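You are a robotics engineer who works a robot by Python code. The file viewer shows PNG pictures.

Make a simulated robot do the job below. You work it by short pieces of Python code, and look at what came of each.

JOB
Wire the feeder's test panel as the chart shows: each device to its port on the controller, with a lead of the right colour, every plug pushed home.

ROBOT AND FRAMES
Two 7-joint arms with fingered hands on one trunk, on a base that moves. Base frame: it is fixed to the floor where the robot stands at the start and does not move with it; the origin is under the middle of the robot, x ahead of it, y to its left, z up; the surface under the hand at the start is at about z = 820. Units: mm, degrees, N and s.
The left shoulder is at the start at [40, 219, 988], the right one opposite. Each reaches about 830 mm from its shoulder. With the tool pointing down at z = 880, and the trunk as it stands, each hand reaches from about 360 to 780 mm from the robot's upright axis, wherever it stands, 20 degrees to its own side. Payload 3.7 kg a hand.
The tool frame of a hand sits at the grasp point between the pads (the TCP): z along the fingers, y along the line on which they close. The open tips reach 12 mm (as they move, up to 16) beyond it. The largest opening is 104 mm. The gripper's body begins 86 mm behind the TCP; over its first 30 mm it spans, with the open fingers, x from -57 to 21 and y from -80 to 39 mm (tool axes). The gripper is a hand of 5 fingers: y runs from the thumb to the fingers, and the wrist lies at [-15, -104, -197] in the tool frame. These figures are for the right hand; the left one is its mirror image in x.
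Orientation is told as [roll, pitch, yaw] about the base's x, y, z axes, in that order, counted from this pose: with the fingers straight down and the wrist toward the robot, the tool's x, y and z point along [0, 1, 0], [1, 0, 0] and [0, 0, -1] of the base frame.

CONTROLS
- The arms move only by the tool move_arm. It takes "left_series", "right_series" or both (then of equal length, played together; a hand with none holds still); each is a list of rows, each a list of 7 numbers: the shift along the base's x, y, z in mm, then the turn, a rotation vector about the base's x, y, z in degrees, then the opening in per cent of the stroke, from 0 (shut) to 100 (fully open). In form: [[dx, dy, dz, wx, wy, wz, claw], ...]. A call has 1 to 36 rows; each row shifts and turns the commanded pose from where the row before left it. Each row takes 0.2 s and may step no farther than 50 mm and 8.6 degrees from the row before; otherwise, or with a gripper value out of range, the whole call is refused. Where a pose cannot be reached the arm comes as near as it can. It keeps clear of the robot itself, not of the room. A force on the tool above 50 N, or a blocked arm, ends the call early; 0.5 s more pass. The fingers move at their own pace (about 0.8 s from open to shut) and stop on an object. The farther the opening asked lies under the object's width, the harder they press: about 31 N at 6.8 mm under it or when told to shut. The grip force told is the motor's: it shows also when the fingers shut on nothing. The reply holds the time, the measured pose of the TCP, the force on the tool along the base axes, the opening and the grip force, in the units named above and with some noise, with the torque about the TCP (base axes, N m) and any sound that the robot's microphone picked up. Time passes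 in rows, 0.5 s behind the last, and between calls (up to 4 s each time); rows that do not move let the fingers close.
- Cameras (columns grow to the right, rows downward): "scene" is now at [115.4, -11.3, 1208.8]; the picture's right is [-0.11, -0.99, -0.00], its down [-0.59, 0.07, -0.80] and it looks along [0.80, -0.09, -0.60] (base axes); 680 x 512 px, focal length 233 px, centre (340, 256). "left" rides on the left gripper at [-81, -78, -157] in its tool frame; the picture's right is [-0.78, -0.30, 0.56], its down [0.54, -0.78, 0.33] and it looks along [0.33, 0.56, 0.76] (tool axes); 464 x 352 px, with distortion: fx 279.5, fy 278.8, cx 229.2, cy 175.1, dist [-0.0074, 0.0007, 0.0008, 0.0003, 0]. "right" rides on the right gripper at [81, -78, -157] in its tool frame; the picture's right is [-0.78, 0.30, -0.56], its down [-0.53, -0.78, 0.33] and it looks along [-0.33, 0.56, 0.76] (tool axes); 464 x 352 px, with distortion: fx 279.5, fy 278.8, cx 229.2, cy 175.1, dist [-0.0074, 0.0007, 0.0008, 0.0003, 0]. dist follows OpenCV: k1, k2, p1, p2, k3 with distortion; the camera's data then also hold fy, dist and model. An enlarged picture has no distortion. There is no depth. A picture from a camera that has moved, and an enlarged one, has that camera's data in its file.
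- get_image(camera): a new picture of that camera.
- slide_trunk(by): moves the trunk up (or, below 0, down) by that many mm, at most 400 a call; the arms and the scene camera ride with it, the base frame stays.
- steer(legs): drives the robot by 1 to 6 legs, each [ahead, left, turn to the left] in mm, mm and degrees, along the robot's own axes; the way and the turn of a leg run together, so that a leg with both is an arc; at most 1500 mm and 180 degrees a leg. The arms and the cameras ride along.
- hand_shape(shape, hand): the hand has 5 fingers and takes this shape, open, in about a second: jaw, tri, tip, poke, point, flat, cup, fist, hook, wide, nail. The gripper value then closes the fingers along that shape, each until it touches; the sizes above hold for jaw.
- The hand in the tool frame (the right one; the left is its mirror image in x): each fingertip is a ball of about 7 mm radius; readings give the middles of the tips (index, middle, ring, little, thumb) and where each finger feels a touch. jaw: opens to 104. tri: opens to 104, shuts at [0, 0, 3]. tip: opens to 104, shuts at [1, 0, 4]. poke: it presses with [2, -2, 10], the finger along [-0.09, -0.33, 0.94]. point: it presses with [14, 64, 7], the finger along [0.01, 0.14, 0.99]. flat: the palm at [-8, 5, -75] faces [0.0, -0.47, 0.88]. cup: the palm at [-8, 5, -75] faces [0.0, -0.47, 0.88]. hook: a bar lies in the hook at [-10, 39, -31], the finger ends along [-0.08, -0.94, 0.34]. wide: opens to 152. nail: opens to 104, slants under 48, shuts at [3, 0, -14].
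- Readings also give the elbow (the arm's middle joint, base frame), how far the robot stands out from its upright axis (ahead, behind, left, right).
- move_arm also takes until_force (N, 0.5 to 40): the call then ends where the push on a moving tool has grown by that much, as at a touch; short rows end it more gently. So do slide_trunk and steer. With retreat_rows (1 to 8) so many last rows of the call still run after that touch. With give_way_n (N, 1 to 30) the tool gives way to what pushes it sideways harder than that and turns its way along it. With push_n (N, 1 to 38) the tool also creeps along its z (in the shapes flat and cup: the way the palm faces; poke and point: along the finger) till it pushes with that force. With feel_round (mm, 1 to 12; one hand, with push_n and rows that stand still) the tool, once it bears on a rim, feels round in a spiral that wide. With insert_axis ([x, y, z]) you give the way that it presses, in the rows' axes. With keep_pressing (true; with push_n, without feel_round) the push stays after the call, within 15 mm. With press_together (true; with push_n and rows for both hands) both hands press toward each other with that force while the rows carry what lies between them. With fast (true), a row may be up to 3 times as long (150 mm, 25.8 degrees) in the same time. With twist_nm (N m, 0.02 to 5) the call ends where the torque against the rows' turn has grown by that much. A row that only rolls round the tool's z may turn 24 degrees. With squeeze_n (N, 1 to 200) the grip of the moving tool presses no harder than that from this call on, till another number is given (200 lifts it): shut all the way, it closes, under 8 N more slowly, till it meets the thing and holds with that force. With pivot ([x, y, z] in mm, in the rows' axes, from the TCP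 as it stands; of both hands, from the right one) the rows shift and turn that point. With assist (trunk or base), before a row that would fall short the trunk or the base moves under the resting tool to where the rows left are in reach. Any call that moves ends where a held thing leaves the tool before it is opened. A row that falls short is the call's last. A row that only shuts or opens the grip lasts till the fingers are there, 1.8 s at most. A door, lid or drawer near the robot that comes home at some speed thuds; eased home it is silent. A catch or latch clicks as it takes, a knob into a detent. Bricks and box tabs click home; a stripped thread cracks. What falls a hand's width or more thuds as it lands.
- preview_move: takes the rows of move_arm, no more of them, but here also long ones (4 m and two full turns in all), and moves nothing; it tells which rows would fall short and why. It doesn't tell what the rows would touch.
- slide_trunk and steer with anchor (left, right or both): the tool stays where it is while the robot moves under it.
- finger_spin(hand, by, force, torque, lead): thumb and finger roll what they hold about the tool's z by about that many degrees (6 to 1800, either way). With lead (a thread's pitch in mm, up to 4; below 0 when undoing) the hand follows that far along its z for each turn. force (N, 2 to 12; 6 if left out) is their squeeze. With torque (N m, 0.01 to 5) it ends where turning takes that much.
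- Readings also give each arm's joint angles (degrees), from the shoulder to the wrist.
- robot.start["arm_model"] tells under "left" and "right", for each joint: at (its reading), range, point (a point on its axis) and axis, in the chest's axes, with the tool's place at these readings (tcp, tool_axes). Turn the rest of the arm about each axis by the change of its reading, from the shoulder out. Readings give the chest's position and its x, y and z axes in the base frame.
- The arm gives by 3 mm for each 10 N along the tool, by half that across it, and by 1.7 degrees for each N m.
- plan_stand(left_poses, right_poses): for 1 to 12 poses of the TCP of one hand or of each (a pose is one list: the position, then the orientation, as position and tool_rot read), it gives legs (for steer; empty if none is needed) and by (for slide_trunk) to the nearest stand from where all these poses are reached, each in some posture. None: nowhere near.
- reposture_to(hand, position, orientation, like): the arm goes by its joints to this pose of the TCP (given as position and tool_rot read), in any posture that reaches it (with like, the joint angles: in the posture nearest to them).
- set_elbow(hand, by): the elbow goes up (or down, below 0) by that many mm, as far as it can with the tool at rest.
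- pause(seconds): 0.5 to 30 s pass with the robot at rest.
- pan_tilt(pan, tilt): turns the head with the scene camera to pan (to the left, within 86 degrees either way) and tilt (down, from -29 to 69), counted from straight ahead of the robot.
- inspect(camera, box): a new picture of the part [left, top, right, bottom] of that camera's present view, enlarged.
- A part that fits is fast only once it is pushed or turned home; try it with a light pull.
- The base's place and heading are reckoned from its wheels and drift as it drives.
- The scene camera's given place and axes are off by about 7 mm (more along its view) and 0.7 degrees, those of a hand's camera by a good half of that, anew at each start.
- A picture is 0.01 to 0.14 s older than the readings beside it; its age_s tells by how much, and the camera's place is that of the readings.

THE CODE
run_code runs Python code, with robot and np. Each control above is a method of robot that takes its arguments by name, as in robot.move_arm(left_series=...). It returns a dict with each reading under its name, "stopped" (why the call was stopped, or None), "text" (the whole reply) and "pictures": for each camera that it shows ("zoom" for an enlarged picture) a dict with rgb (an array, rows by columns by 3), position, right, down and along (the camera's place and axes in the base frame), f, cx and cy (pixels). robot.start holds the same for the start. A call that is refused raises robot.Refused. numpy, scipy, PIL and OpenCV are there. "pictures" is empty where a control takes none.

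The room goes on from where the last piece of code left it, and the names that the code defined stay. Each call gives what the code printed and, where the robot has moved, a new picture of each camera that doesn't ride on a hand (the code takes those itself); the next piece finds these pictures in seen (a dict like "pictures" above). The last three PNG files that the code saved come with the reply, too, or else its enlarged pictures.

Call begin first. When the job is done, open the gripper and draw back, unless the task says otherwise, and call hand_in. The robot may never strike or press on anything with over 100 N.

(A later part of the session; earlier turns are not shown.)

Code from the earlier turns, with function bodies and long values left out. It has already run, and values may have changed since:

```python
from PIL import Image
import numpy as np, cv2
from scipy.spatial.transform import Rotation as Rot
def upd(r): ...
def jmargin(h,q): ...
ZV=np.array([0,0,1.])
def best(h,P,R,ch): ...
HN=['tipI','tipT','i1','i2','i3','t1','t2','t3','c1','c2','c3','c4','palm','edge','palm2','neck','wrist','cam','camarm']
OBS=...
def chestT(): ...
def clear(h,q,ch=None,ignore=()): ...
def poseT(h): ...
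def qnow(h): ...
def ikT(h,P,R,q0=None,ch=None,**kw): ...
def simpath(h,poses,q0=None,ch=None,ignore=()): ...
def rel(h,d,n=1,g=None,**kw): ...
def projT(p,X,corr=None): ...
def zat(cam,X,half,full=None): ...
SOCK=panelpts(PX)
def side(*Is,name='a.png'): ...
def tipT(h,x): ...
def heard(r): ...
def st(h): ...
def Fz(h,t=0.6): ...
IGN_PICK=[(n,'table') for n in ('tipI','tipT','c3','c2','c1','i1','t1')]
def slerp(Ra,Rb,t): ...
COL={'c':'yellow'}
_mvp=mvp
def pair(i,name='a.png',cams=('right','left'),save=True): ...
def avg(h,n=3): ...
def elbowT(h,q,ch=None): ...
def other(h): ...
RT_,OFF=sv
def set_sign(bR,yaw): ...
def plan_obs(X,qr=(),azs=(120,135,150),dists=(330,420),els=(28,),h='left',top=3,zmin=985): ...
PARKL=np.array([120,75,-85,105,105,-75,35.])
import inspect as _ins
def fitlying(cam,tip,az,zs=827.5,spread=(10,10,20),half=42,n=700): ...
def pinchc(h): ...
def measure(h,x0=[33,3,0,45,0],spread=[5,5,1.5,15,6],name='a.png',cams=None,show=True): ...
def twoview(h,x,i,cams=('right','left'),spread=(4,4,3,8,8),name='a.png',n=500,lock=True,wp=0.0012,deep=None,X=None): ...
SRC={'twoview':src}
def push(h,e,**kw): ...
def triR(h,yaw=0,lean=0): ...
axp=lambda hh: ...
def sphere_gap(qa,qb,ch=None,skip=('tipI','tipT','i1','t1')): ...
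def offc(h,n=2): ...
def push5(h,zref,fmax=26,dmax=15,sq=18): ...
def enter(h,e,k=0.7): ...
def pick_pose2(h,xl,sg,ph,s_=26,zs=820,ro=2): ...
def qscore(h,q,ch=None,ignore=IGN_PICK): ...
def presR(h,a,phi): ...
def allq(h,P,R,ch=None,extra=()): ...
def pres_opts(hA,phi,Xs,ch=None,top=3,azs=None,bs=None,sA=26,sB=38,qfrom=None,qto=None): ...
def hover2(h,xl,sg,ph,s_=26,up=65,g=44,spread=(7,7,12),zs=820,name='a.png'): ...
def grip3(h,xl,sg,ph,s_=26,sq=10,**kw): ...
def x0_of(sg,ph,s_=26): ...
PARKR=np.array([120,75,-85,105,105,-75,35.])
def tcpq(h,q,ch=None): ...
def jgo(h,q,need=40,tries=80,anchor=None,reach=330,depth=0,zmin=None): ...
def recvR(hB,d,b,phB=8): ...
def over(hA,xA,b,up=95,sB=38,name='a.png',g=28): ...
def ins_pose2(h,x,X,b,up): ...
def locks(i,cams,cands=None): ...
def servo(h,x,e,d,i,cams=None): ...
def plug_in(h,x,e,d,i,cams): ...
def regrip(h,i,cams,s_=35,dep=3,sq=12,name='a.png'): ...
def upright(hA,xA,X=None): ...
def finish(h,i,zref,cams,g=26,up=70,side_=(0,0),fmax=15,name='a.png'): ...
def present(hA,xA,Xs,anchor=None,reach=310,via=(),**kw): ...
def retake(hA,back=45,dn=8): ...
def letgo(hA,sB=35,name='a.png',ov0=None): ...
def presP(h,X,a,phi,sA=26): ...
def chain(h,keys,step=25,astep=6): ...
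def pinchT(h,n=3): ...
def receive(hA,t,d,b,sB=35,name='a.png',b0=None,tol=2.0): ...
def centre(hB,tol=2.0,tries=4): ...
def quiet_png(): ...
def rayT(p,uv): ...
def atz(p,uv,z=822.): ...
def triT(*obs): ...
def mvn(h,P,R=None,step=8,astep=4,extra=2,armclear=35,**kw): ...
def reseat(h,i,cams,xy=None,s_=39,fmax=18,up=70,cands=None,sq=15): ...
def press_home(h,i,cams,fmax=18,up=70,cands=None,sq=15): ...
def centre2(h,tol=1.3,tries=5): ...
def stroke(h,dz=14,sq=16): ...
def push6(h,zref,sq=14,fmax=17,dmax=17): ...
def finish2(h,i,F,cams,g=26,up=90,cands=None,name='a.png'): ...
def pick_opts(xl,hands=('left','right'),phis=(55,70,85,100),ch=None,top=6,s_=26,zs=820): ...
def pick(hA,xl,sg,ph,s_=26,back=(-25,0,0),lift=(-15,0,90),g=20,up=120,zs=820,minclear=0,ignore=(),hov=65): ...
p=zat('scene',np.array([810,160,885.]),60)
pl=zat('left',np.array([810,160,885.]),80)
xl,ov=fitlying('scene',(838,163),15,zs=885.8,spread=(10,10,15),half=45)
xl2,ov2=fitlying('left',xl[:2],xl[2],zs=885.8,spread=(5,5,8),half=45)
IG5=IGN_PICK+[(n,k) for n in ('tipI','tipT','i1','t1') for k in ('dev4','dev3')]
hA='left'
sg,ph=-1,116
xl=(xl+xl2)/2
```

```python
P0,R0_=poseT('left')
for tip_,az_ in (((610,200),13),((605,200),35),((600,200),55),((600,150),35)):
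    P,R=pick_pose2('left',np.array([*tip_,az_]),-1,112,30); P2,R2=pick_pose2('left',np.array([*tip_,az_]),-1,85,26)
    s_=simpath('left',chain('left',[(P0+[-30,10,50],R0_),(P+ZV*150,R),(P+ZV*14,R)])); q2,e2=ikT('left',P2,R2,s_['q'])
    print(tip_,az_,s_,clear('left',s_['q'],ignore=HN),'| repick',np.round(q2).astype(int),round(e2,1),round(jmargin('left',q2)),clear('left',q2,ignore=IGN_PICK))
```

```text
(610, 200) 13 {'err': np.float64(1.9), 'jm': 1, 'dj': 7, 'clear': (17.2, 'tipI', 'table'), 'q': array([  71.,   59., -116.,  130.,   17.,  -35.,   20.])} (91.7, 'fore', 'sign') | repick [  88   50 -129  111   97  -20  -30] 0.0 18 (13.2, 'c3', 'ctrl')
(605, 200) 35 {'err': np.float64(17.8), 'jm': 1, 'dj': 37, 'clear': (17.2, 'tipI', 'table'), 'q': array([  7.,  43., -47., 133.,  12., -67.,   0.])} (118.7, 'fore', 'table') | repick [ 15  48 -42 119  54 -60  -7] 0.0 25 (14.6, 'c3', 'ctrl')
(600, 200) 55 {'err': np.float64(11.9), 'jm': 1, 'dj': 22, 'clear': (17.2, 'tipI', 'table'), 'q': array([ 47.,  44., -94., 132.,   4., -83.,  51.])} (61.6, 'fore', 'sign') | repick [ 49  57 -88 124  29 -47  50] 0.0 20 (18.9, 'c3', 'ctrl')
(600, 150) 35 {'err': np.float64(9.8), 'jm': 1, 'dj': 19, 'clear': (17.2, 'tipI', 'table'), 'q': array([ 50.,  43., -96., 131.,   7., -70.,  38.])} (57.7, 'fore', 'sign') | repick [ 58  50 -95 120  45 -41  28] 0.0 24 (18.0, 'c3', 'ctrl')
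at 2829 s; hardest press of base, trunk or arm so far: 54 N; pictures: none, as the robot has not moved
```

```python
xt=np.array([826,216,10.]); P,R=pick_pose2('left',xt,-1,118,29,zs=878.3)
mvn('left',P+ZV*40,R,step=12,extra=0); mvn('left',P+ZV*10,R,step=8,extra=1)
r=rel('left',[0,0,-14],n=7,until_force=1.5); print(poseT('left')[0]-P,r['stopped'] is not None,Fz('left',.5)); rel('left',[0,0,1.5],n=1); rel('left',[0,0,0],n=1)
Pc,Rc=poseT('left'); c=Pc+Rc@pinchc('left'); _,R2=pick_pose2('left',xt,-1,80,29,zs=878.3)
poses=[(c-slerp(Rc,R2,k/10)@pinchc('left'),slerp(Rc,R2,k/10)) for k in range(1,11)]
s_=simpath('left',poses); print(s_,clear('left',s_['q'],ignore=HN),clear('left',s_['q'],ignore=IG5))
if clear('left',s_['q'],ignore=HN)[0]>35 and clear('left',s_['q'],ignore=IG5)[0]>3:
    _mvp('left',poses,extra=2,quiet=True,force=True,ignore=IG5,minclear=-5,until_force=5); st('left'); print(avg('left',1))
    rel('left',[-20,0,80],n=6); print(avg('left',1),offc('left',3))
    xA,ov=measure('left',x0=[28,-3.4,0,-92,0],spread=[4,3,1.5,20,8],cams=['left','scene'])
```

```text
[ 0.1 -1.6 -1.7] False [ 0.1 -0.2 -0.4]
{'err': np.float64(0.1), 'jm': 26, 'dj': 15, 'clear': (0.6, 'tipI', 'dev3'), 'q': array([  80.,   27., -104.,   48.,  134.,  -64.,  -71.])} (52.0, 'fore', 'sign') (18.2, 'i2', 'plug13')
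left T [799.6 210.3 890.7] F [-0.5 -0.7 -0.2] w 4.0 gf 5.1 q [  79   28 -100   49  131  -65  -70] clr (3.5, 'tipI', 'dev3') []
w 4.6 gf 5.7 tips [[-2.5, 9.0, 4.3], [-0.4, -9.5, 3.3]] touch [[-2.1, 6.9, 3.3], [-1.1, -6.9, 3.1]]
w 6.2 gf 5.4 tips [[-2.5, 9.0, 4.3], [-2.1, -8.5, 2.0]] touch [[-2.5, 6.9, 3.7], [-2.7, -7.5, 2.0]] [1. 0. 0.]
inhand [ 27.8  -3.7   0.5 -92.6   0.1] 1.21 w 6.2 gf 5.3
at 2842 s; hardest press of base, trunk or arm so far: 54 N; pictures: scene, a.png
```

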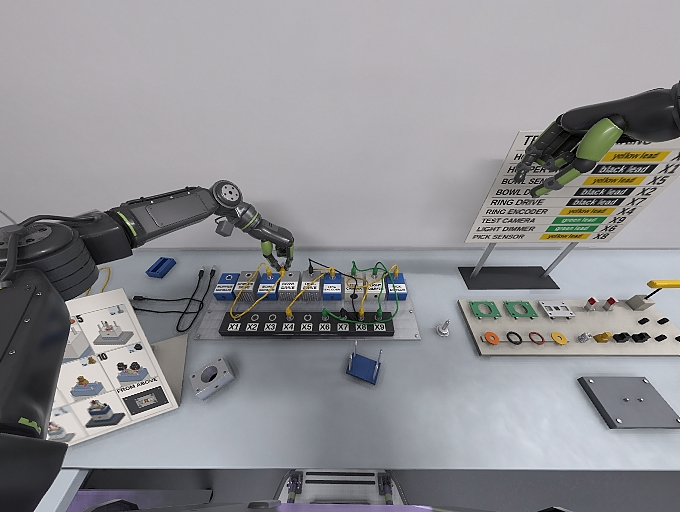

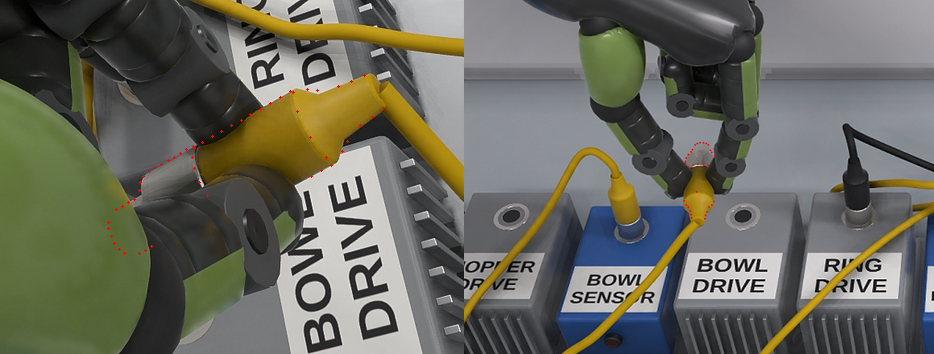

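```python
hA='left'
o=present(hA,np.array([28,-3.4,0,-92,0]),[(730,110,1035),(700,110,1040),(760,120,1045)],anchor=np.array([832,277,930.]),reach=320,sA=27,sB=36,azs=[-60,-75,-90,-105],bs=[40,55,70,85,100])
xA,ov=measure(hA,x0=[28,-3.4,0,-95,0],spread=[4,3,1.5,16,8],cams=[hA,'scene'],name=None); t,d=tipT(hA,xA); print(t,d,offc(hA,2))
b=o[3][1]
tA,dA=over(hA,xA,b,sB=35,up=105); print(tA,dA,avg(hA,1))
```

```text
joints [ 700.  110. 1040.] a -105 b 85 off 80 (25, 'c1', 'tipI')
via [ 60  21 -47  68 114 -64 -19] [ 45.9 -24.8]
left T [ 700.6  112.3 1066.7] F [-0.3 -0.5  0.6] w 2.6 gf 5.6 q [ 34  50 -49 101 151 -29  -2] clr (10.8, 'fore', 'sign') []
  (posture differs by 53)
w 3.2 gf 5.1 tips [[-0.8, 8.2, 3.9], [1.9, -9.9, 3.5]] touch [[-0.9, 7.0, 4.3], [1.2, -6.9, 3.2]]
inhand [ 28.3  -3.2   1.8 -99.4  12.5] 1.1 w 3.2 gf 5.1
[ 708.1  110.7 1038.6] [ 0.2  0.1 -1. ] [-0.7  0.  -0.5]
right T [ 699.9  110.4 1226.2] F [-0.6 -0.7  0.2] w 29.2 gf 0.1 q [114  25 -87 100 100 -54 -10] clr (237.6, 'fore', 'chart') []
plug [ 709.4  111.4 1040.8] [ 30.   6. -95.] sc 0.61
[ 709.4  111.4 1040.8] [ 0.3  0.1 -1. ] w 3.2 gf 5.9 tips [[-0.8, 8.2, 3.9], [1.9, -9.9, 3.5]] touch [[-0.9, 6.8, 4.6], [1.2, -6.5, 2.7]]
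at 2854 s; hardest press of base, trunk or arm so far: 54 N; pictures: scene, a.png
```

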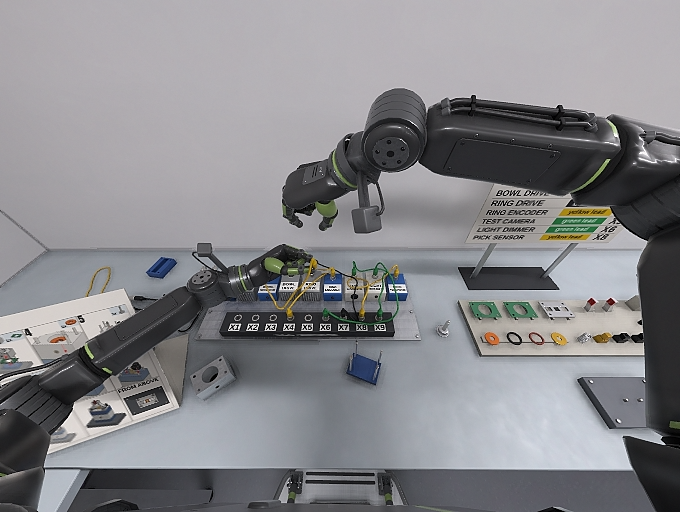

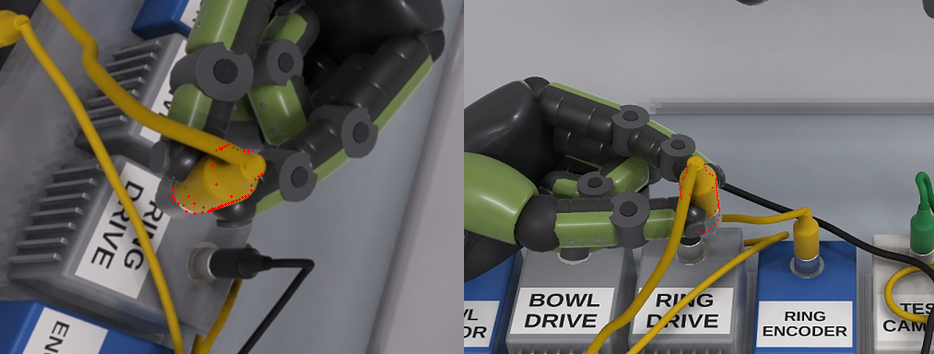

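```python
SRC['letgo']='''def letgo(hA,sB=35,name='a.png',ov0=None):
    hB=other(hA); rel(hA,[0,0,0],g=24); Pl,Rl=poseT(hA)
    c=clear(hA,ikT(hA,Pl-Rl[:,2]*45,Rl,qnow(hA))[0],ignore=HN)
    if c[0]<25: print('  NOT RETREATED',c)
    else: rel(hA,-Rl[:,2]*45-ZV*8,n=5)
    print('  alone',avg(hB,1))
    x,ov2=measure(hB,x0=[sB+3.4,0,0,8,0],spread=[6,3,1.5,12,8],cams=[hB,hA],name=None); side(*([] if ov0 is None else [ov0]),*ov2,name=name); return x
'''
exec(SRC['letgo'])
print(elbowT('left',qnow('left'),chestT()))
for dq in (-60,-30,30,60):
    q=qnow('left').copy(); q[2]+=dq; q2,e2=ikT('left',*poseT('left'),q); print(np.round(q2).astype(int),round(e2,1),elbowT('left',q2,chestT()),clear('left',q2,ignore=HN))
x=receive(hA,tA,dA,b,sB=36); h='right'; print(offc(h,1))
```

```text
[ 409.9  503.3 1060.1]
[ 38  51 -56 101 159 -28  -9] 0.0 [ 418.   507.6 1072.9] (9.0, 'fore', 'sign')
[ 39  52 -57 101 160 -28 -10] 0.0 [ 419.1  508.6 1075.3] (8.9, 'fore', 'sign')
[ 30  47 -43 101 142 -32   4] 0.0 [ 405.4  492.  1042.7] (11.1, 'fore', 'sign')
[ 27  44 -38 101 135 -34   9] 0.1 [ 400.1  483.  1029.3] (12.7, 'fore', 'sign')
  axis shift [-2.2  0.8 -0.6] sA 27.5
plug [ 707.5  112.3 1038.4] [ 22.   7. -97.] sc 0.49
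  corr [0.5 0.3 0.2] kin [ 1.2 -0.  -0.1] cam [-0.4  0.   2. ]
  try 0 off [ 2.6  0.  -1. ] w 8.1 gf 3.9 tips [[0.8, 11.7, 4.2], [0.1, -14.3, 3.0]] touch [[1.8, 6.6, 3.8], [0.5, -8.5, 3.1]]
  try 1 off [-0.2 -0.   1.4] w 9.9 gf 4.0 tips [[1.2, 11.1, 3.3], [-0.3, -13.3, 3.2]] touch [[2.3, 5.2, 3.7], [-1.2, -8.2, 2.9]]
   held [ 0.4  0.  -0.7] w 9.6 gf 10.1 tips [[0.7, 10.3, 4.4], [-0.3, -13.3, 3.2]] touch [[2.1, 6.5, 4.4], [-1.2, -7.2, 3.2]]
  NOT RETREATED (-10.3, 'fore', 'sign')
  alone w 8.1 gf 10.1 tips [[0.7, 10.3, 4.4], [-0.3, -13.3, 3.2]] touch [[1.0, 6.2, 4.3], [-0.1, -9.3, 3.0]]
inhand [40.3  1.3 -0.9  8.3 -1.4] 1.18 w 8.1 gf 10.1
[ 1.   0.  -0.5]
at 2876 s; hardest press of base, trunk or arm so far: 54 N; pictures: scene, a.png
```

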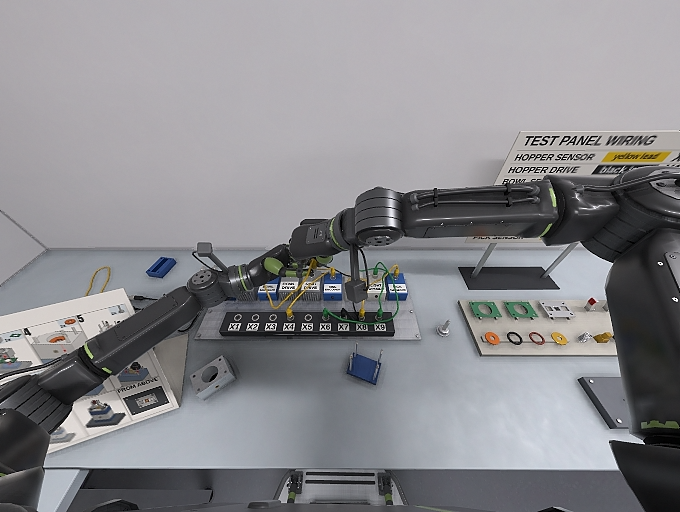

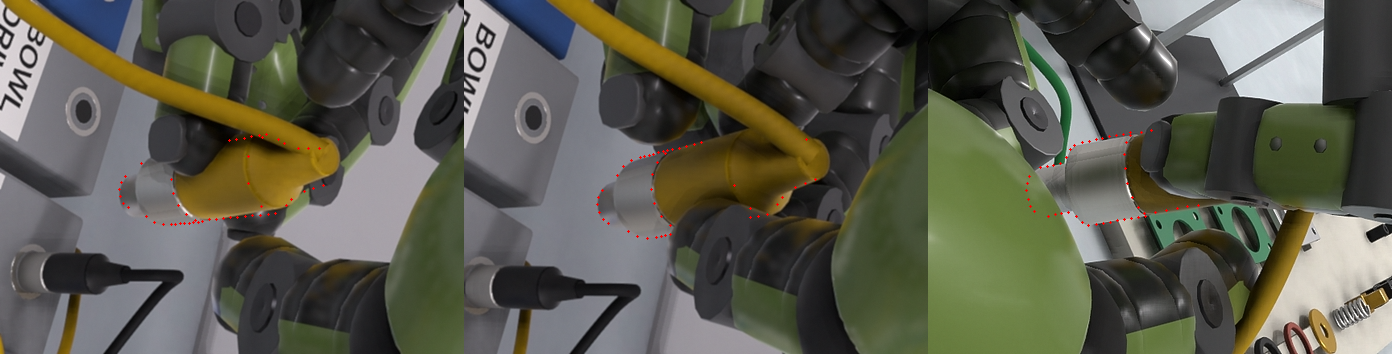

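```python
Pl,Rl=poseT('left'); Pr,Rr=poseT('right')
mvn('right',Pr+Rl[:,2]*[1,1,0]*55+[-15,0,10],Rr,step=10)
for dP,a_ in (((0,0,0),-80),((0,30,0),-70),((20,40,0),-60),((20,40,40),-60),((20,60,20),-45)):
    R=Rot.from_euler('z',a_+105,degrees=True).as_matrix()@Rl; poses=chain('left',[(Pl+dP,R)],step=15,astep=4); s_=simpath('left',poses)
    cl=[clear('left',simpath('left',poses[:k+1])['q'],ignore=HN)[0] for k in range(0,len(poses),2)]
    print(dP,a_,s_['jm'],s_['q'],cl,sphere_gap(s_['q'],qnow('right')))
print(offc('right',1))
```

```text
(0, 0, 0) -80 14 [ 24.  53. -48. 120. 147.   9.  -4.] [14.9, 30.2, 44.3, 59.7] (55, 'tipT', 'c1')
(0, 30, 0) -70 14 [ 14.  53. -41. 125. 147.  19.  -8.] [14.2, 28.8, 46.7, 62.8, 77.2] (73, 'tipT', 'i2')
(20, 40, 0) -60 14 [ 15.  49. -43. 126. 145.  32. -10.] [14.6, 25.8, 40.4, 52.7, 66.4, 77.8] (80, 't2', 'i1')
(20, 40, 40) -60 13 [ 28.  55. -52. 131. 151.  39.  -7.] [14.9, 28.4, 45.5, 60.4, 72.5, 84.6] (57, 't1', 'i2')
(20, 60, 20) -45 12 [ 16.  45. -45. 132. 143.  54. -15.] [14.6, 28.7, 45.7, 61.6, 74.5, 84.7, 94.6, 95.2] (79, 't2', 'i1')
[-0.5  0.  -1. ]
at 2878 s; hardest press of base, trunk or arm so far: 54 N; pictures: scene
```

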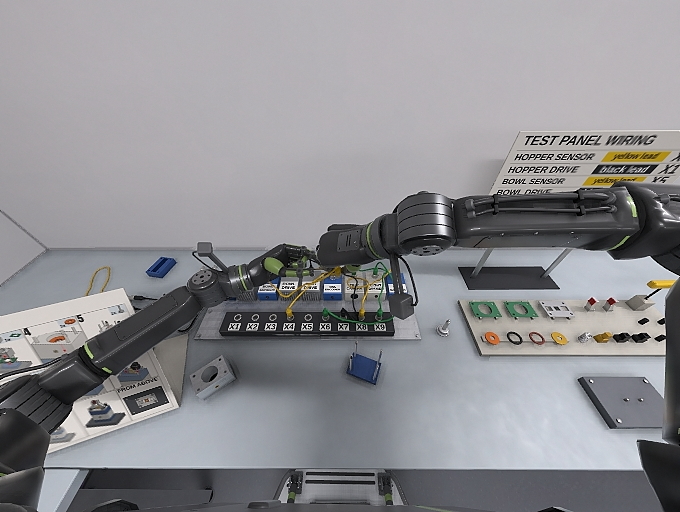

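```python
R=Rot.from_euler('z',30,degrees=True).as_matrix()@Rl
_mvp('left',chain('left',[(Pl+[0,25,40],R)],step=12,astep=3),extra=2,quiet=True,force=True); st('left')
i=4; cams=('right','left','scene')
Pi,Ri=ins_pose2(h,x,SOCK[i],48,14); qi,e_=ikT(h,Pi,Ri,qnow(h))
ob=plan_obs(SOCK[i],[qi,qnow(h)],azs=(122,135),dists=(450,),els=(27,35),h='left',top=4)
p=zat('scene',np.array([730,180,950.]),190); Image.fromarray(p['rgb']).save('b.png')
```

```text
left T [ 700.9  139.6 1106.6] F [0.3 0.  0.3] w 26.1 gf 0.1 q [ 34  62 -57 127 143  20   8] clr (80.1, 'fore', 'sign') []
192 (122, 450, 35, 90, 25) [ 627.3  315.1 1076.8] [  2  55  19 118 114 -79 -96] ((74.7, 'neck', 'sign'), 121) 999
183 (135, 450, 35, 60, 8) [ 572.7  322.2 1006.8] [ 79 100 -94 128 130 -37 -79] ((76.6, 'palm2', 'sign'), 107) 999
183 (135, 450, 35, 60, 8) [ 572.7  322.2 1006.8] [ 79 100 -94 128 130 -37 -79] ((76.6, 'palm2', 'sign'), 107) 999
183 (135, 450, 35, 60, 8) [ 572.7  322.2 1006.8] [-20  56  28 128 103 -70 -59] ((76.6, 'palm2', 'sign'), 107) 999
at 2881 s; hardest press of base, trunk or arm so far: 54 N; pictures: scene, b.png
```

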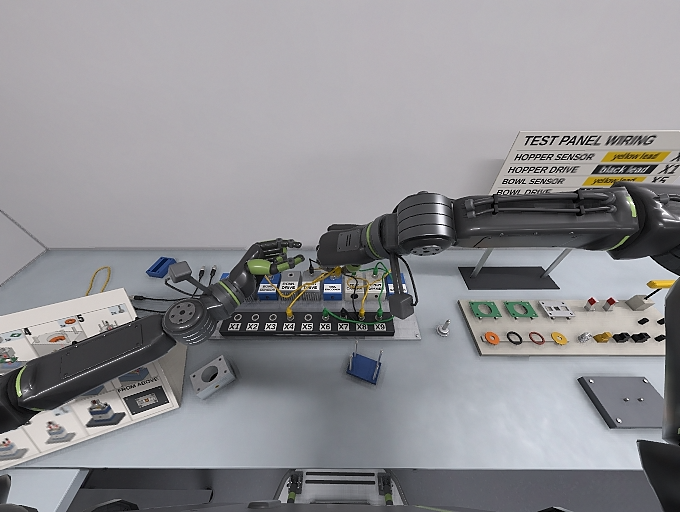

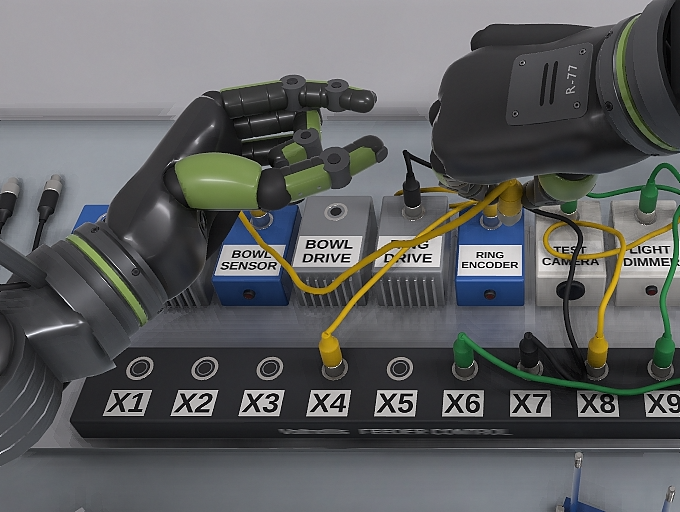

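```python
jgo('left',ob[1][8],tries=120)
SHIFT={}; locks(i,('left','scene'))
mvn(h,Pi+[25,-85,85],Ri,step=15,astep=6,extra=1); mvn(h,Pi+[22,-10,62],Ri,step=12,extra=1)
p1=zat('scene',np.array([760,230,880.]),170)['rgb']
mvn(h,Pi+[15,0,25],Ri,step=10,extra=1); p2=zat('scene',np.array([760,230,880.]),170)['rgb']; side(p1,p2,name='b.png')
mvn(h,Pi,Ri,step=10); locks(i,('right',))
x,e,d,o=twoview(h,x,i,cams=cams); print(offc(h,2))
```

```text
left T [ 572.   322.5 1006.7] F [-0.4 -0.6  0. ] w 26.0 gf 0.0 q [ 71 100 -86 128 132 -37 -80] clr (77.0, 'palm2', 'sign') []
  lock left 0.67 [-0.2 -0.5  0.2]
  lock scene 0.72 [-0.1 -0.  -0.1]
  lock right 0.6 [-0.3  1.3 -0.2]
[('right', 0.61, [-0.3, 1.3, -0.2]), ('left', 0.66, [-0.2, -0.7, 0.6]), ('scene', 0.56, [0.1, 0.1, 0.1])] 
  tip-sock [-1.9  1.4 15.4] tilt [-2.1  1.9] sc 0.58 x [36.9  3.3 -3.1 11.1 -1.4]
[ 0.1  0.  -1.8]
at 2891 s; hardest press of base, trunk or arm so far: 54 N; pictures: scene, b.png, a.png
```

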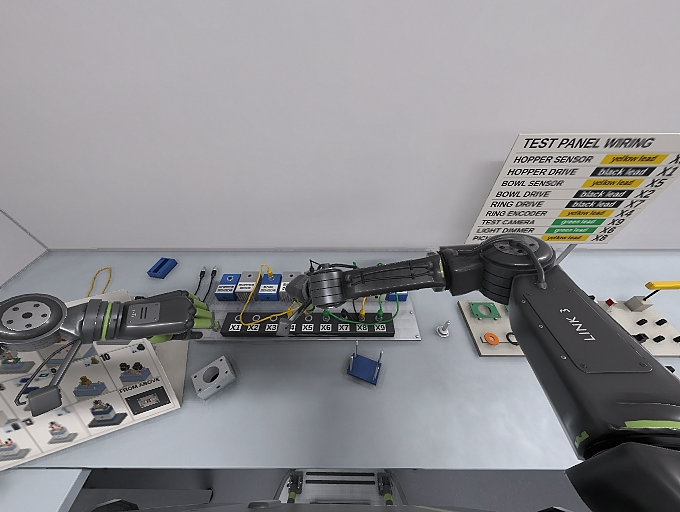

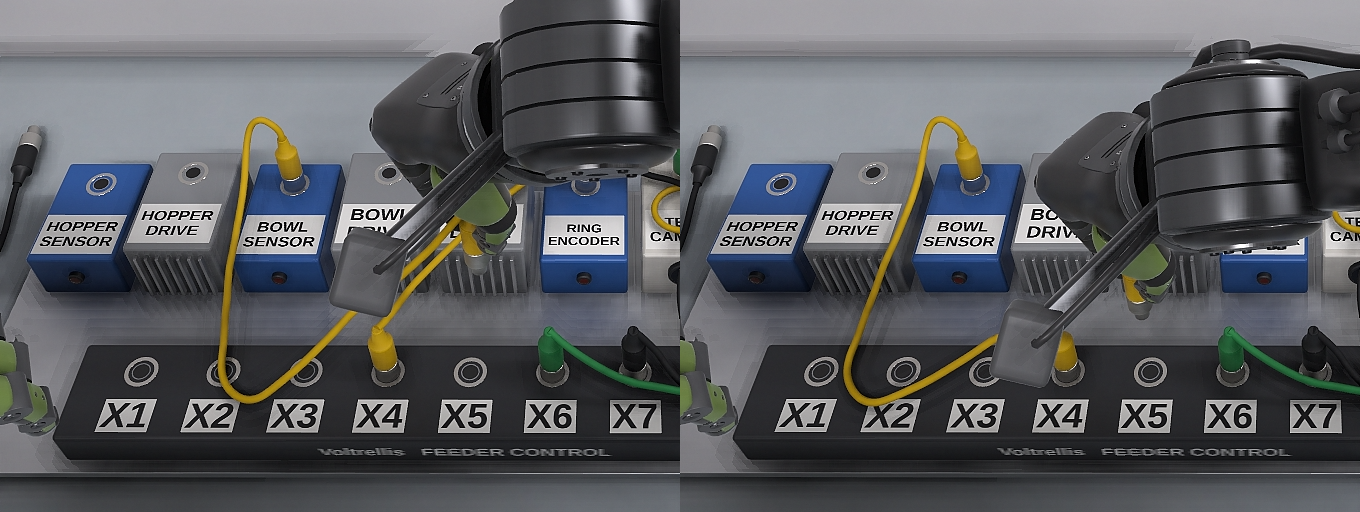

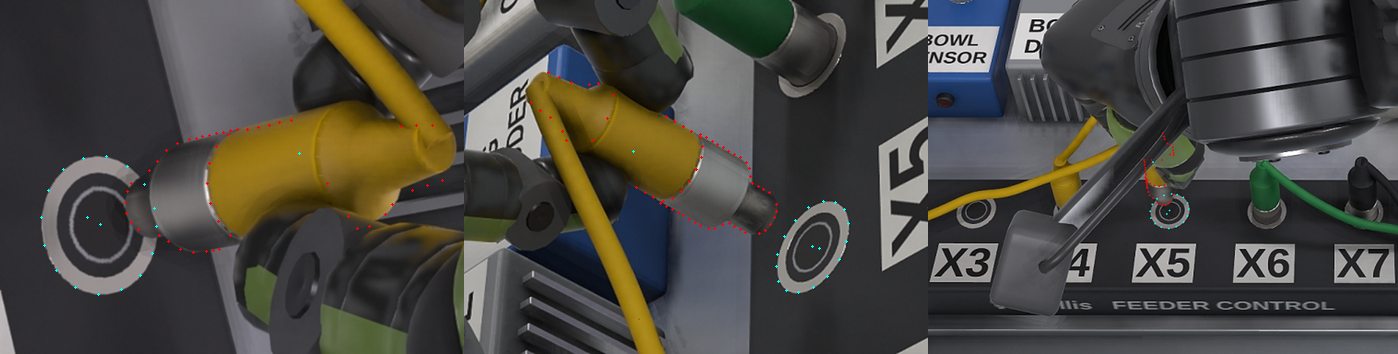

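```python
snap,x,zref=plug_in(h,x,e,d,i,cams)
def finish3(h,i,zref,cams,g=24,up=90,cands=None,fmax=16):
    F=Fz(h,.5)
    for k in range(3):
        if F[2]>fmax: break
        r=rel(h,[0,0,-float(np.clip((fmax+1.5-F[2])/1.6,1.5,4))],n=1); F=RT_.T@np.array(r[h+'_wrist_force']); print('  seat %.1f'%(zref-poseT(h)[0][2]),F,heard(r),r[h+'_grip_width'])
        if np.linalg.norm(F[:2])>5 or r[h+'_grip_width']<2: break
    return finish2(h,i,F,cams,g=g,up=up,cands=cands)
if snap: finish3(h,i,zref,cams,cands=[2,1,0])
```

```text
[('right', 0.4, [-0.1, 0.1, -0.0]), ('left', 0.48, [-0.1, -0.6, 0.5]), ('scene', 0.38, [0.0, 0.1, 0.0])] 
  tip-sock [-0.6 -1.   3.3] tilt [-0.1 -1.7] sc 0.51 x [39.   0.5 -0.4  9.3 -2.3]
[('right', 0.42, [-0.1, 0.0, -0.0]), ('left', 0.5, [-0.1, -0.6, 0.5]), ('scene', 0.42, [0.0, -0.0, 0.0])] 
  tip-sock [ 0.2 -0.5  3. ] tilt [-1.8  0.3] sc 0.56 x [38.   1.3 -0.8 11.6 -2.3]
  enter depth 1.0 [] w 8.4 [-0.1  1.1  0.9]
at 2895 s; hardest press of base, trunk or arm so far: 54 N; pictures: scene, a.png, b.png
```

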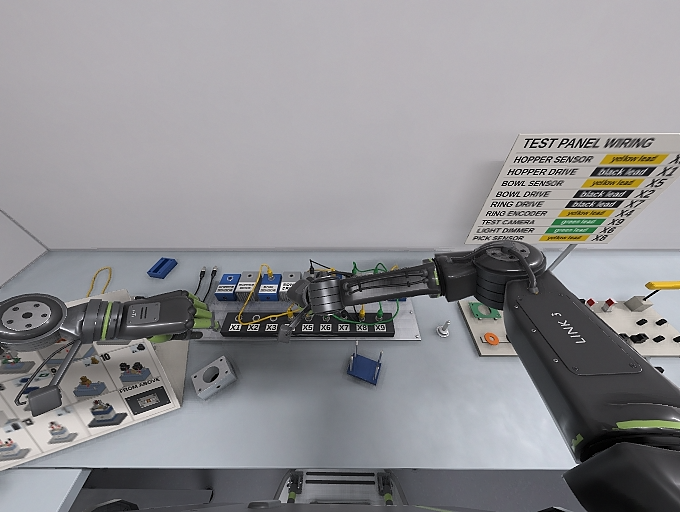

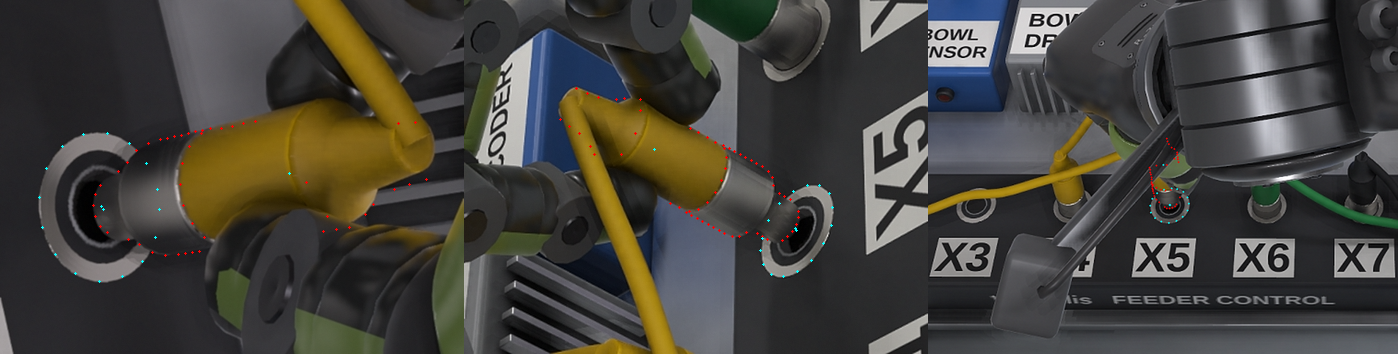

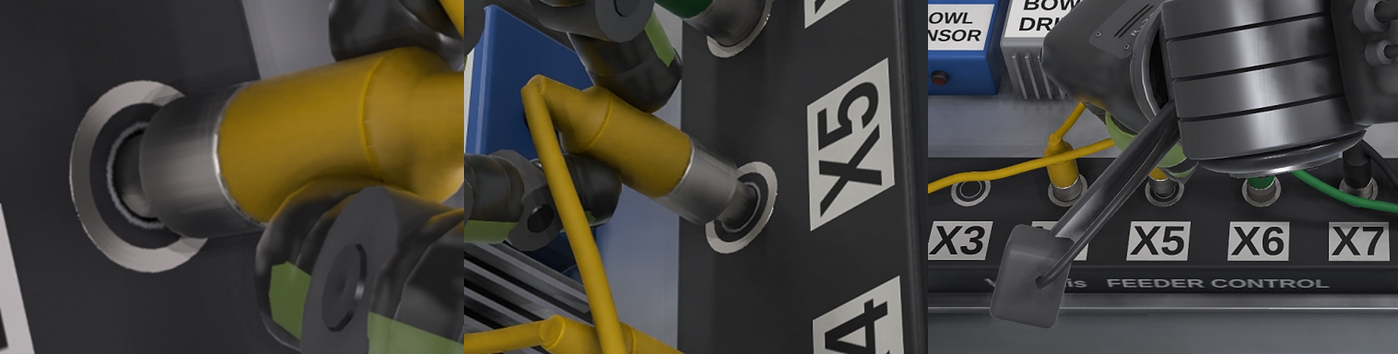

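```python
snap=push5(h,zref); pair(i,name='a.png',cams=cams)
if snap: finish3(h,i,zref,cams,cands=[2,1,0])
```

```text
push 1.2 F [0.4 0.1 2.6] [] w 8.6 13.3 x 0.7 -0.9 tx [0.7, -1.1] 
  push 2.5 F [0.1 0.3 3.5] [] w 8.6 13.2 x 0.7 -0.9 tx [1.3, -1.5] 
  push 4.1 F [-0.9  1.   3.6] [] w 8.6 12.9 x 0.7 -0.9 tx [0.9, -0.8] 
  push 4.7 F [-0.4 -0.1  5.5] [] w 8.7 12.8 x 0.7 -0.9 tx [1.5, -1.2] 
  push 4.8 F [-0.  -0.7  6.5] [] w 8.5 12.4 x 0.7 -0.9 tx [0.8, -1.3] 
  push 6.3 F [0.6 0.1 8.4] [] w 9.0 12.9 x 2.1 -1.8 tx [1.6, -0.8] 
  push 9.0 F [0.9 0.5 7. ] [] w 9.3 13.1 x 7.4 -4.1 tx [6.0, -0.9] 
  push 9.3 F [ 1.1 -0.3  8.8] [] w 9.3 12.9 x 7.4 -4.1 tx [4.5, -1.8] 
  push 10.6 F [-1.   1.8  6. ] ['heard: snap'] w 8.5 13.0 x 1.3 -6.6 tx [-0.2, -4.4] 
  seat 12.5 [-1.2  1.  12.7] [] 8.6
  seat 14.3 [-2.5  0.1 15.3] [] 9.2
  seat 14.8 [-1.8 -1.2 16.8] [] 9.2
  sounds [] [] []
  lock right on 2 0.45 [-0.1  0.3  0.1]
  lock left on 2 0.4 [ 0.1 -0.3  0.2]
  lock scene on 1 0.7 [ 0.2 -0.   0.1]
standing [ 0.8  0.2 10.2 -1.3 -0.7] 0.81
at 2912 s; hardest press of base, trunk or arm so far: 54 N; pictures: scene, a.png, b.png
```

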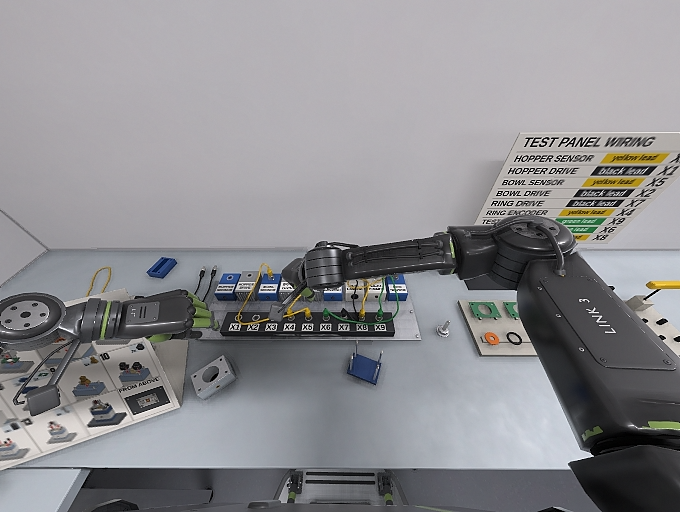

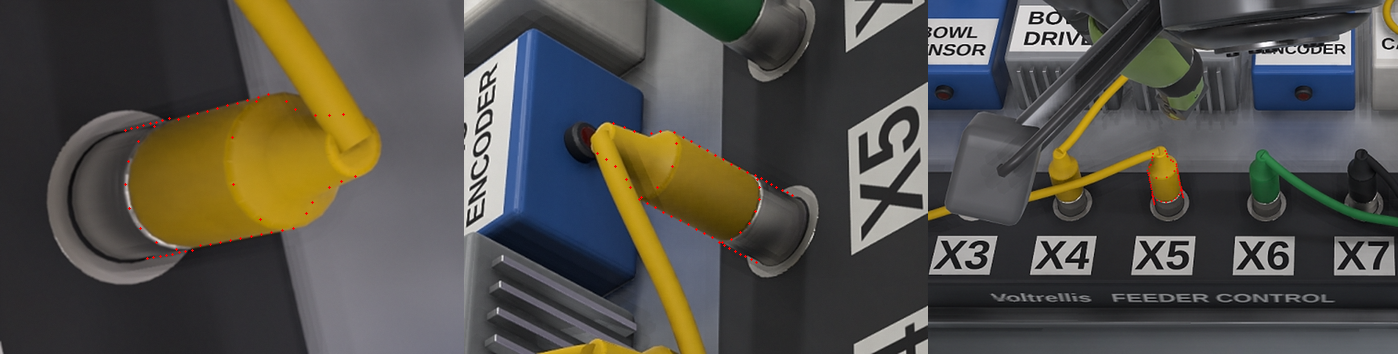

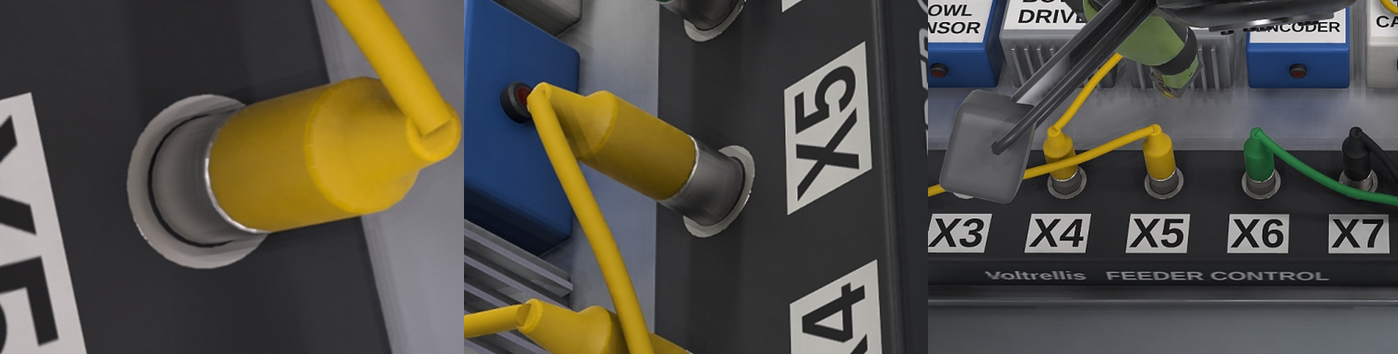

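```python
rel('right',[0,0,70],n=3); jgo('right',PARKR); jgo('left',PARKL)
r=upd(robot.pan_tilt(pan=35,tilt=45))
p=zat('scene',np.array([740,330,860.]),170); Image.fromarray(p['rgb']).save('b.png')
p=zat('scene',np.array([780,660,830.]),330); Image.fromarray(p['rgb']).save('a.png')
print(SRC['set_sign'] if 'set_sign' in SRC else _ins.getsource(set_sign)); print(OBS['lwall'],OBS['printer'],OBS['blue'],OBS['signleg'])
```

```text
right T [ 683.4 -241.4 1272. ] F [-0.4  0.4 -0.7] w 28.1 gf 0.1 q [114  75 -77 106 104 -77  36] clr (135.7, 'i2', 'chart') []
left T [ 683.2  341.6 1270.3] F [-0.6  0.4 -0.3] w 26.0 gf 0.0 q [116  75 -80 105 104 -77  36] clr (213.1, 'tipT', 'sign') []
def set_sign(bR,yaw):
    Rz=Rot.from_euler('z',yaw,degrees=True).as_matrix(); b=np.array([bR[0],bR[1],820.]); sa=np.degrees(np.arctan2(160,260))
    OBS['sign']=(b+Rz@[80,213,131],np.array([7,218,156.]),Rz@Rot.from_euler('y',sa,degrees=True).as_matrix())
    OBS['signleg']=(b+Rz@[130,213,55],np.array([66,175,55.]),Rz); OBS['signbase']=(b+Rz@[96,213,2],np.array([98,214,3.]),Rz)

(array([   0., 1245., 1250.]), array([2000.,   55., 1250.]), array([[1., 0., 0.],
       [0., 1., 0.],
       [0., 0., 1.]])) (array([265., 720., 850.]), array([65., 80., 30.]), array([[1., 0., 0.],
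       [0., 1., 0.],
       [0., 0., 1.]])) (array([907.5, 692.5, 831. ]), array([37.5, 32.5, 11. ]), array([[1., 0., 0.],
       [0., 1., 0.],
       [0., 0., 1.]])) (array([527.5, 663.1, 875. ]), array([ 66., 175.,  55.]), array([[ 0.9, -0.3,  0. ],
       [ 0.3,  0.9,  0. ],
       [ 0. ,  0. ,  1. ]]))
at 2920 s; hardest press of base, trunk or arm so far: 54 N; pictures: scene, b.png, a.png
```

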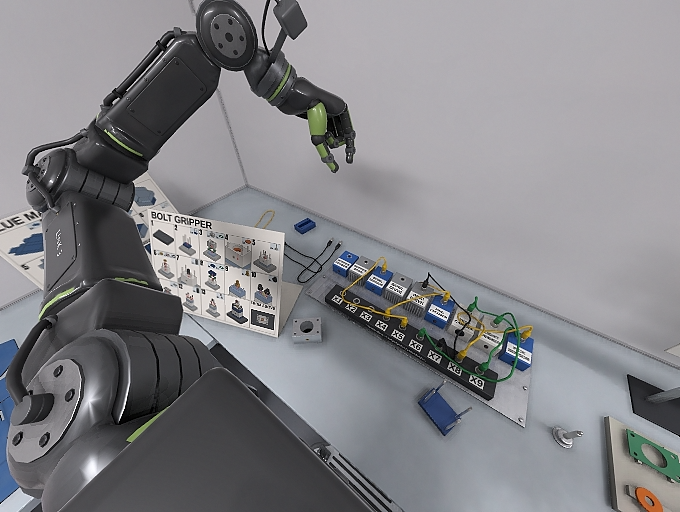

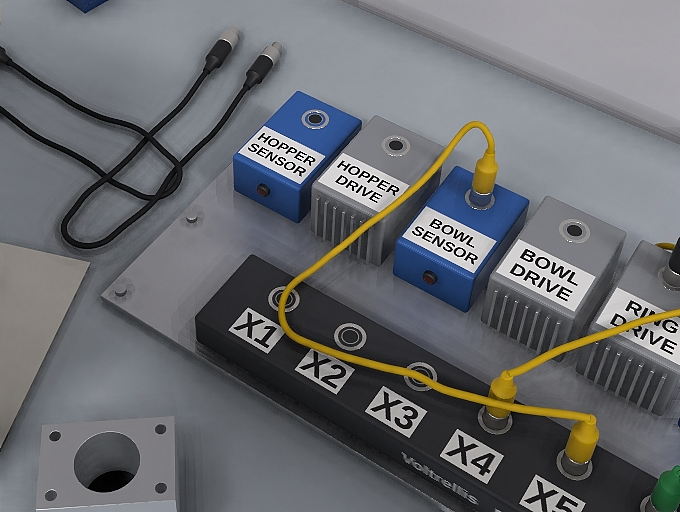

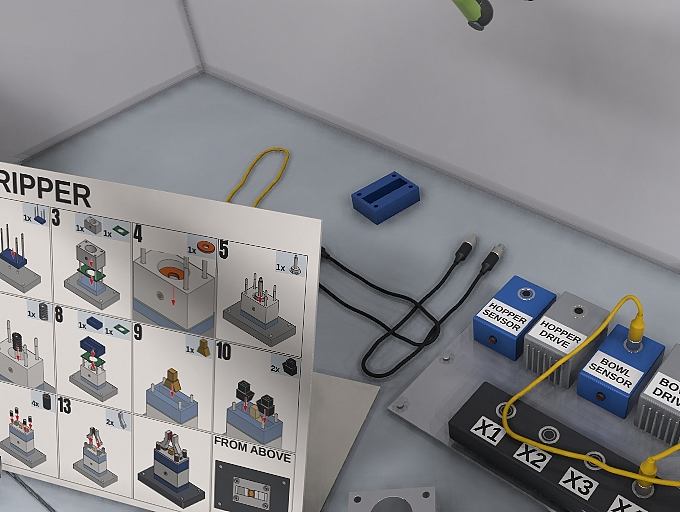

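```python
COL['c']='black'
p=zat('scene',np.array([745,510,824.]),75); p2=zat('scene',np.array([520,440,822.]),140)
im=p2['rgb'].copy()
Rz=Rot.from_euler('z',20,degrees=True).as_matrix(); bb=np.array([478,418.5,820.])
for X in (bb,bb+Rz@[193,0,0]):
    u=projT(p2,X[None])[0]; cv2.circle(im,(int(u[0]),int(u[1])),4,(255,0,0),1)
side(p['rgb'],im,name='a.png')
xa,ov=fitlying('scene',(914,507),0,spread=(12,12,20)); xb,ov2=fitlying('scene',(908,546),0,spread=(12,12,20)); side(ov,ov2,name='b.png')
```

```text
lying [915.7 506.7   9.8] 0.81
lying [911.4 546.9  12.4] 0.78
at 2920 s; hardest press of base, trunk or arm so far: 54 N; pictures: a.png, b.png
```

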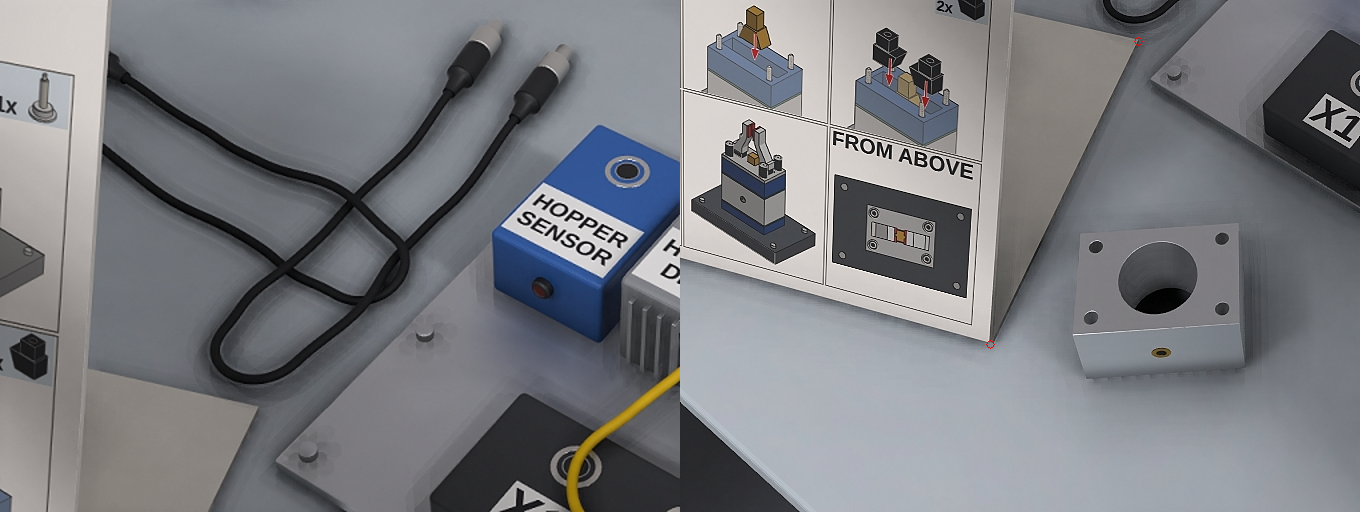

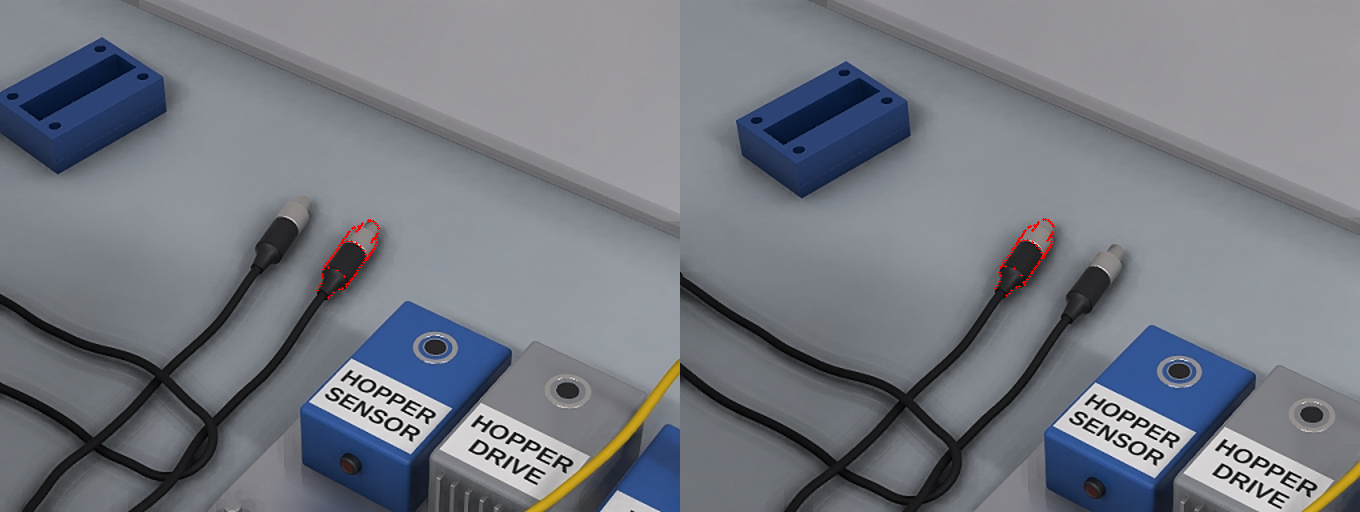

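```python
for nm,xl_ in (('bk2',xa),('bk1a',np.array([772,734,90.])),('bk1b',np.array([735,736,90.])),('y4a',np.array([667,826,200.])),('y4b',np.array([679,789,200.]))):
    for c_ in ((240,150),(240,270)):
        print(nm,c_); pick_opts(xl_,hands=('left',),phis=(85,100),ch=(np.array([*c_,1232.]),np.eye(3)),top=2)
```

```text
bk2 (240, 150)
bk2 (240, 270)
bk1a (240, 150)
-14 ('left', -1, 100) [ 28  51 -17  61  51 -51 -15] 59 (-45.0, 'fore', 'sign')
-16 ('left', -1, 85) [ 47  59 -54  45  98 -43 -29] 43 (-45.7, 'fore', 'sign')
bk1a (240, 270)
-3 ('left', -1, 100) [  65   63  -92   82 -132   38 -141] 31 (-32.1, 'fore', 'sign')
-14 ('left', -1, 85) [ 23  47 -15  74  54 -57  -2] 58 (-44.7, 'fore', 'sign')
bk1b (240, 150)
-8 ('left', -1, 100) [ 44  71 -65  71  69 -32   4] 69 (-41.0, 'fore', 'sign')
-28 ('left', -1, 85) [ 23  54 -10  57  72 -55 -26] 55 (-53.8, 'fore', 'sign')
bk1b (240, 270)
-15 ('left', -1, 85) [ 13  51 -10  83  56 -56   2] 59 (-45.4, 'fore', 'sign')
-20 ('left', -1, 100) [ 13  49 -15  91  35 -60  11] 53 (-48.5, 'fore', 'sign')
y4a (240, 150)
1 ('left', -1, 85) [  70   57 -103   40 -113   64  -70] 38 (-29.6, 'fore', 'sign')
y4a (240, 270)
52 ('left', -1, 100) [  76   51 -110   51 -107   83  -65] 32 (4.8, 'fore', 'sign')
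23 ('left', -1, 85) [  72   61 -102   71 -122   79  -46] 36 (-14.6, 'fore', 'sign')
y4b (240, 150)
4 ('left', -1, 85) [  71   57 -103   48 -116   68  -63] 44 (-27.4, 'fore', 'sign')
y4b (240, 270)
52 ('left', -1, 100) [  77   48 -110   54 -107   86  -61] 29 (5.2, 'fore', 'sign')
28 ('left', -1, 85) [  73   58 -103   73 -121   82  -42] 33 (-11.2, 'fore', 'sign')
at 2920 s; hardest press of base, trunk or arm so far: 54 N; pictures: none, as the robot has not moved
```

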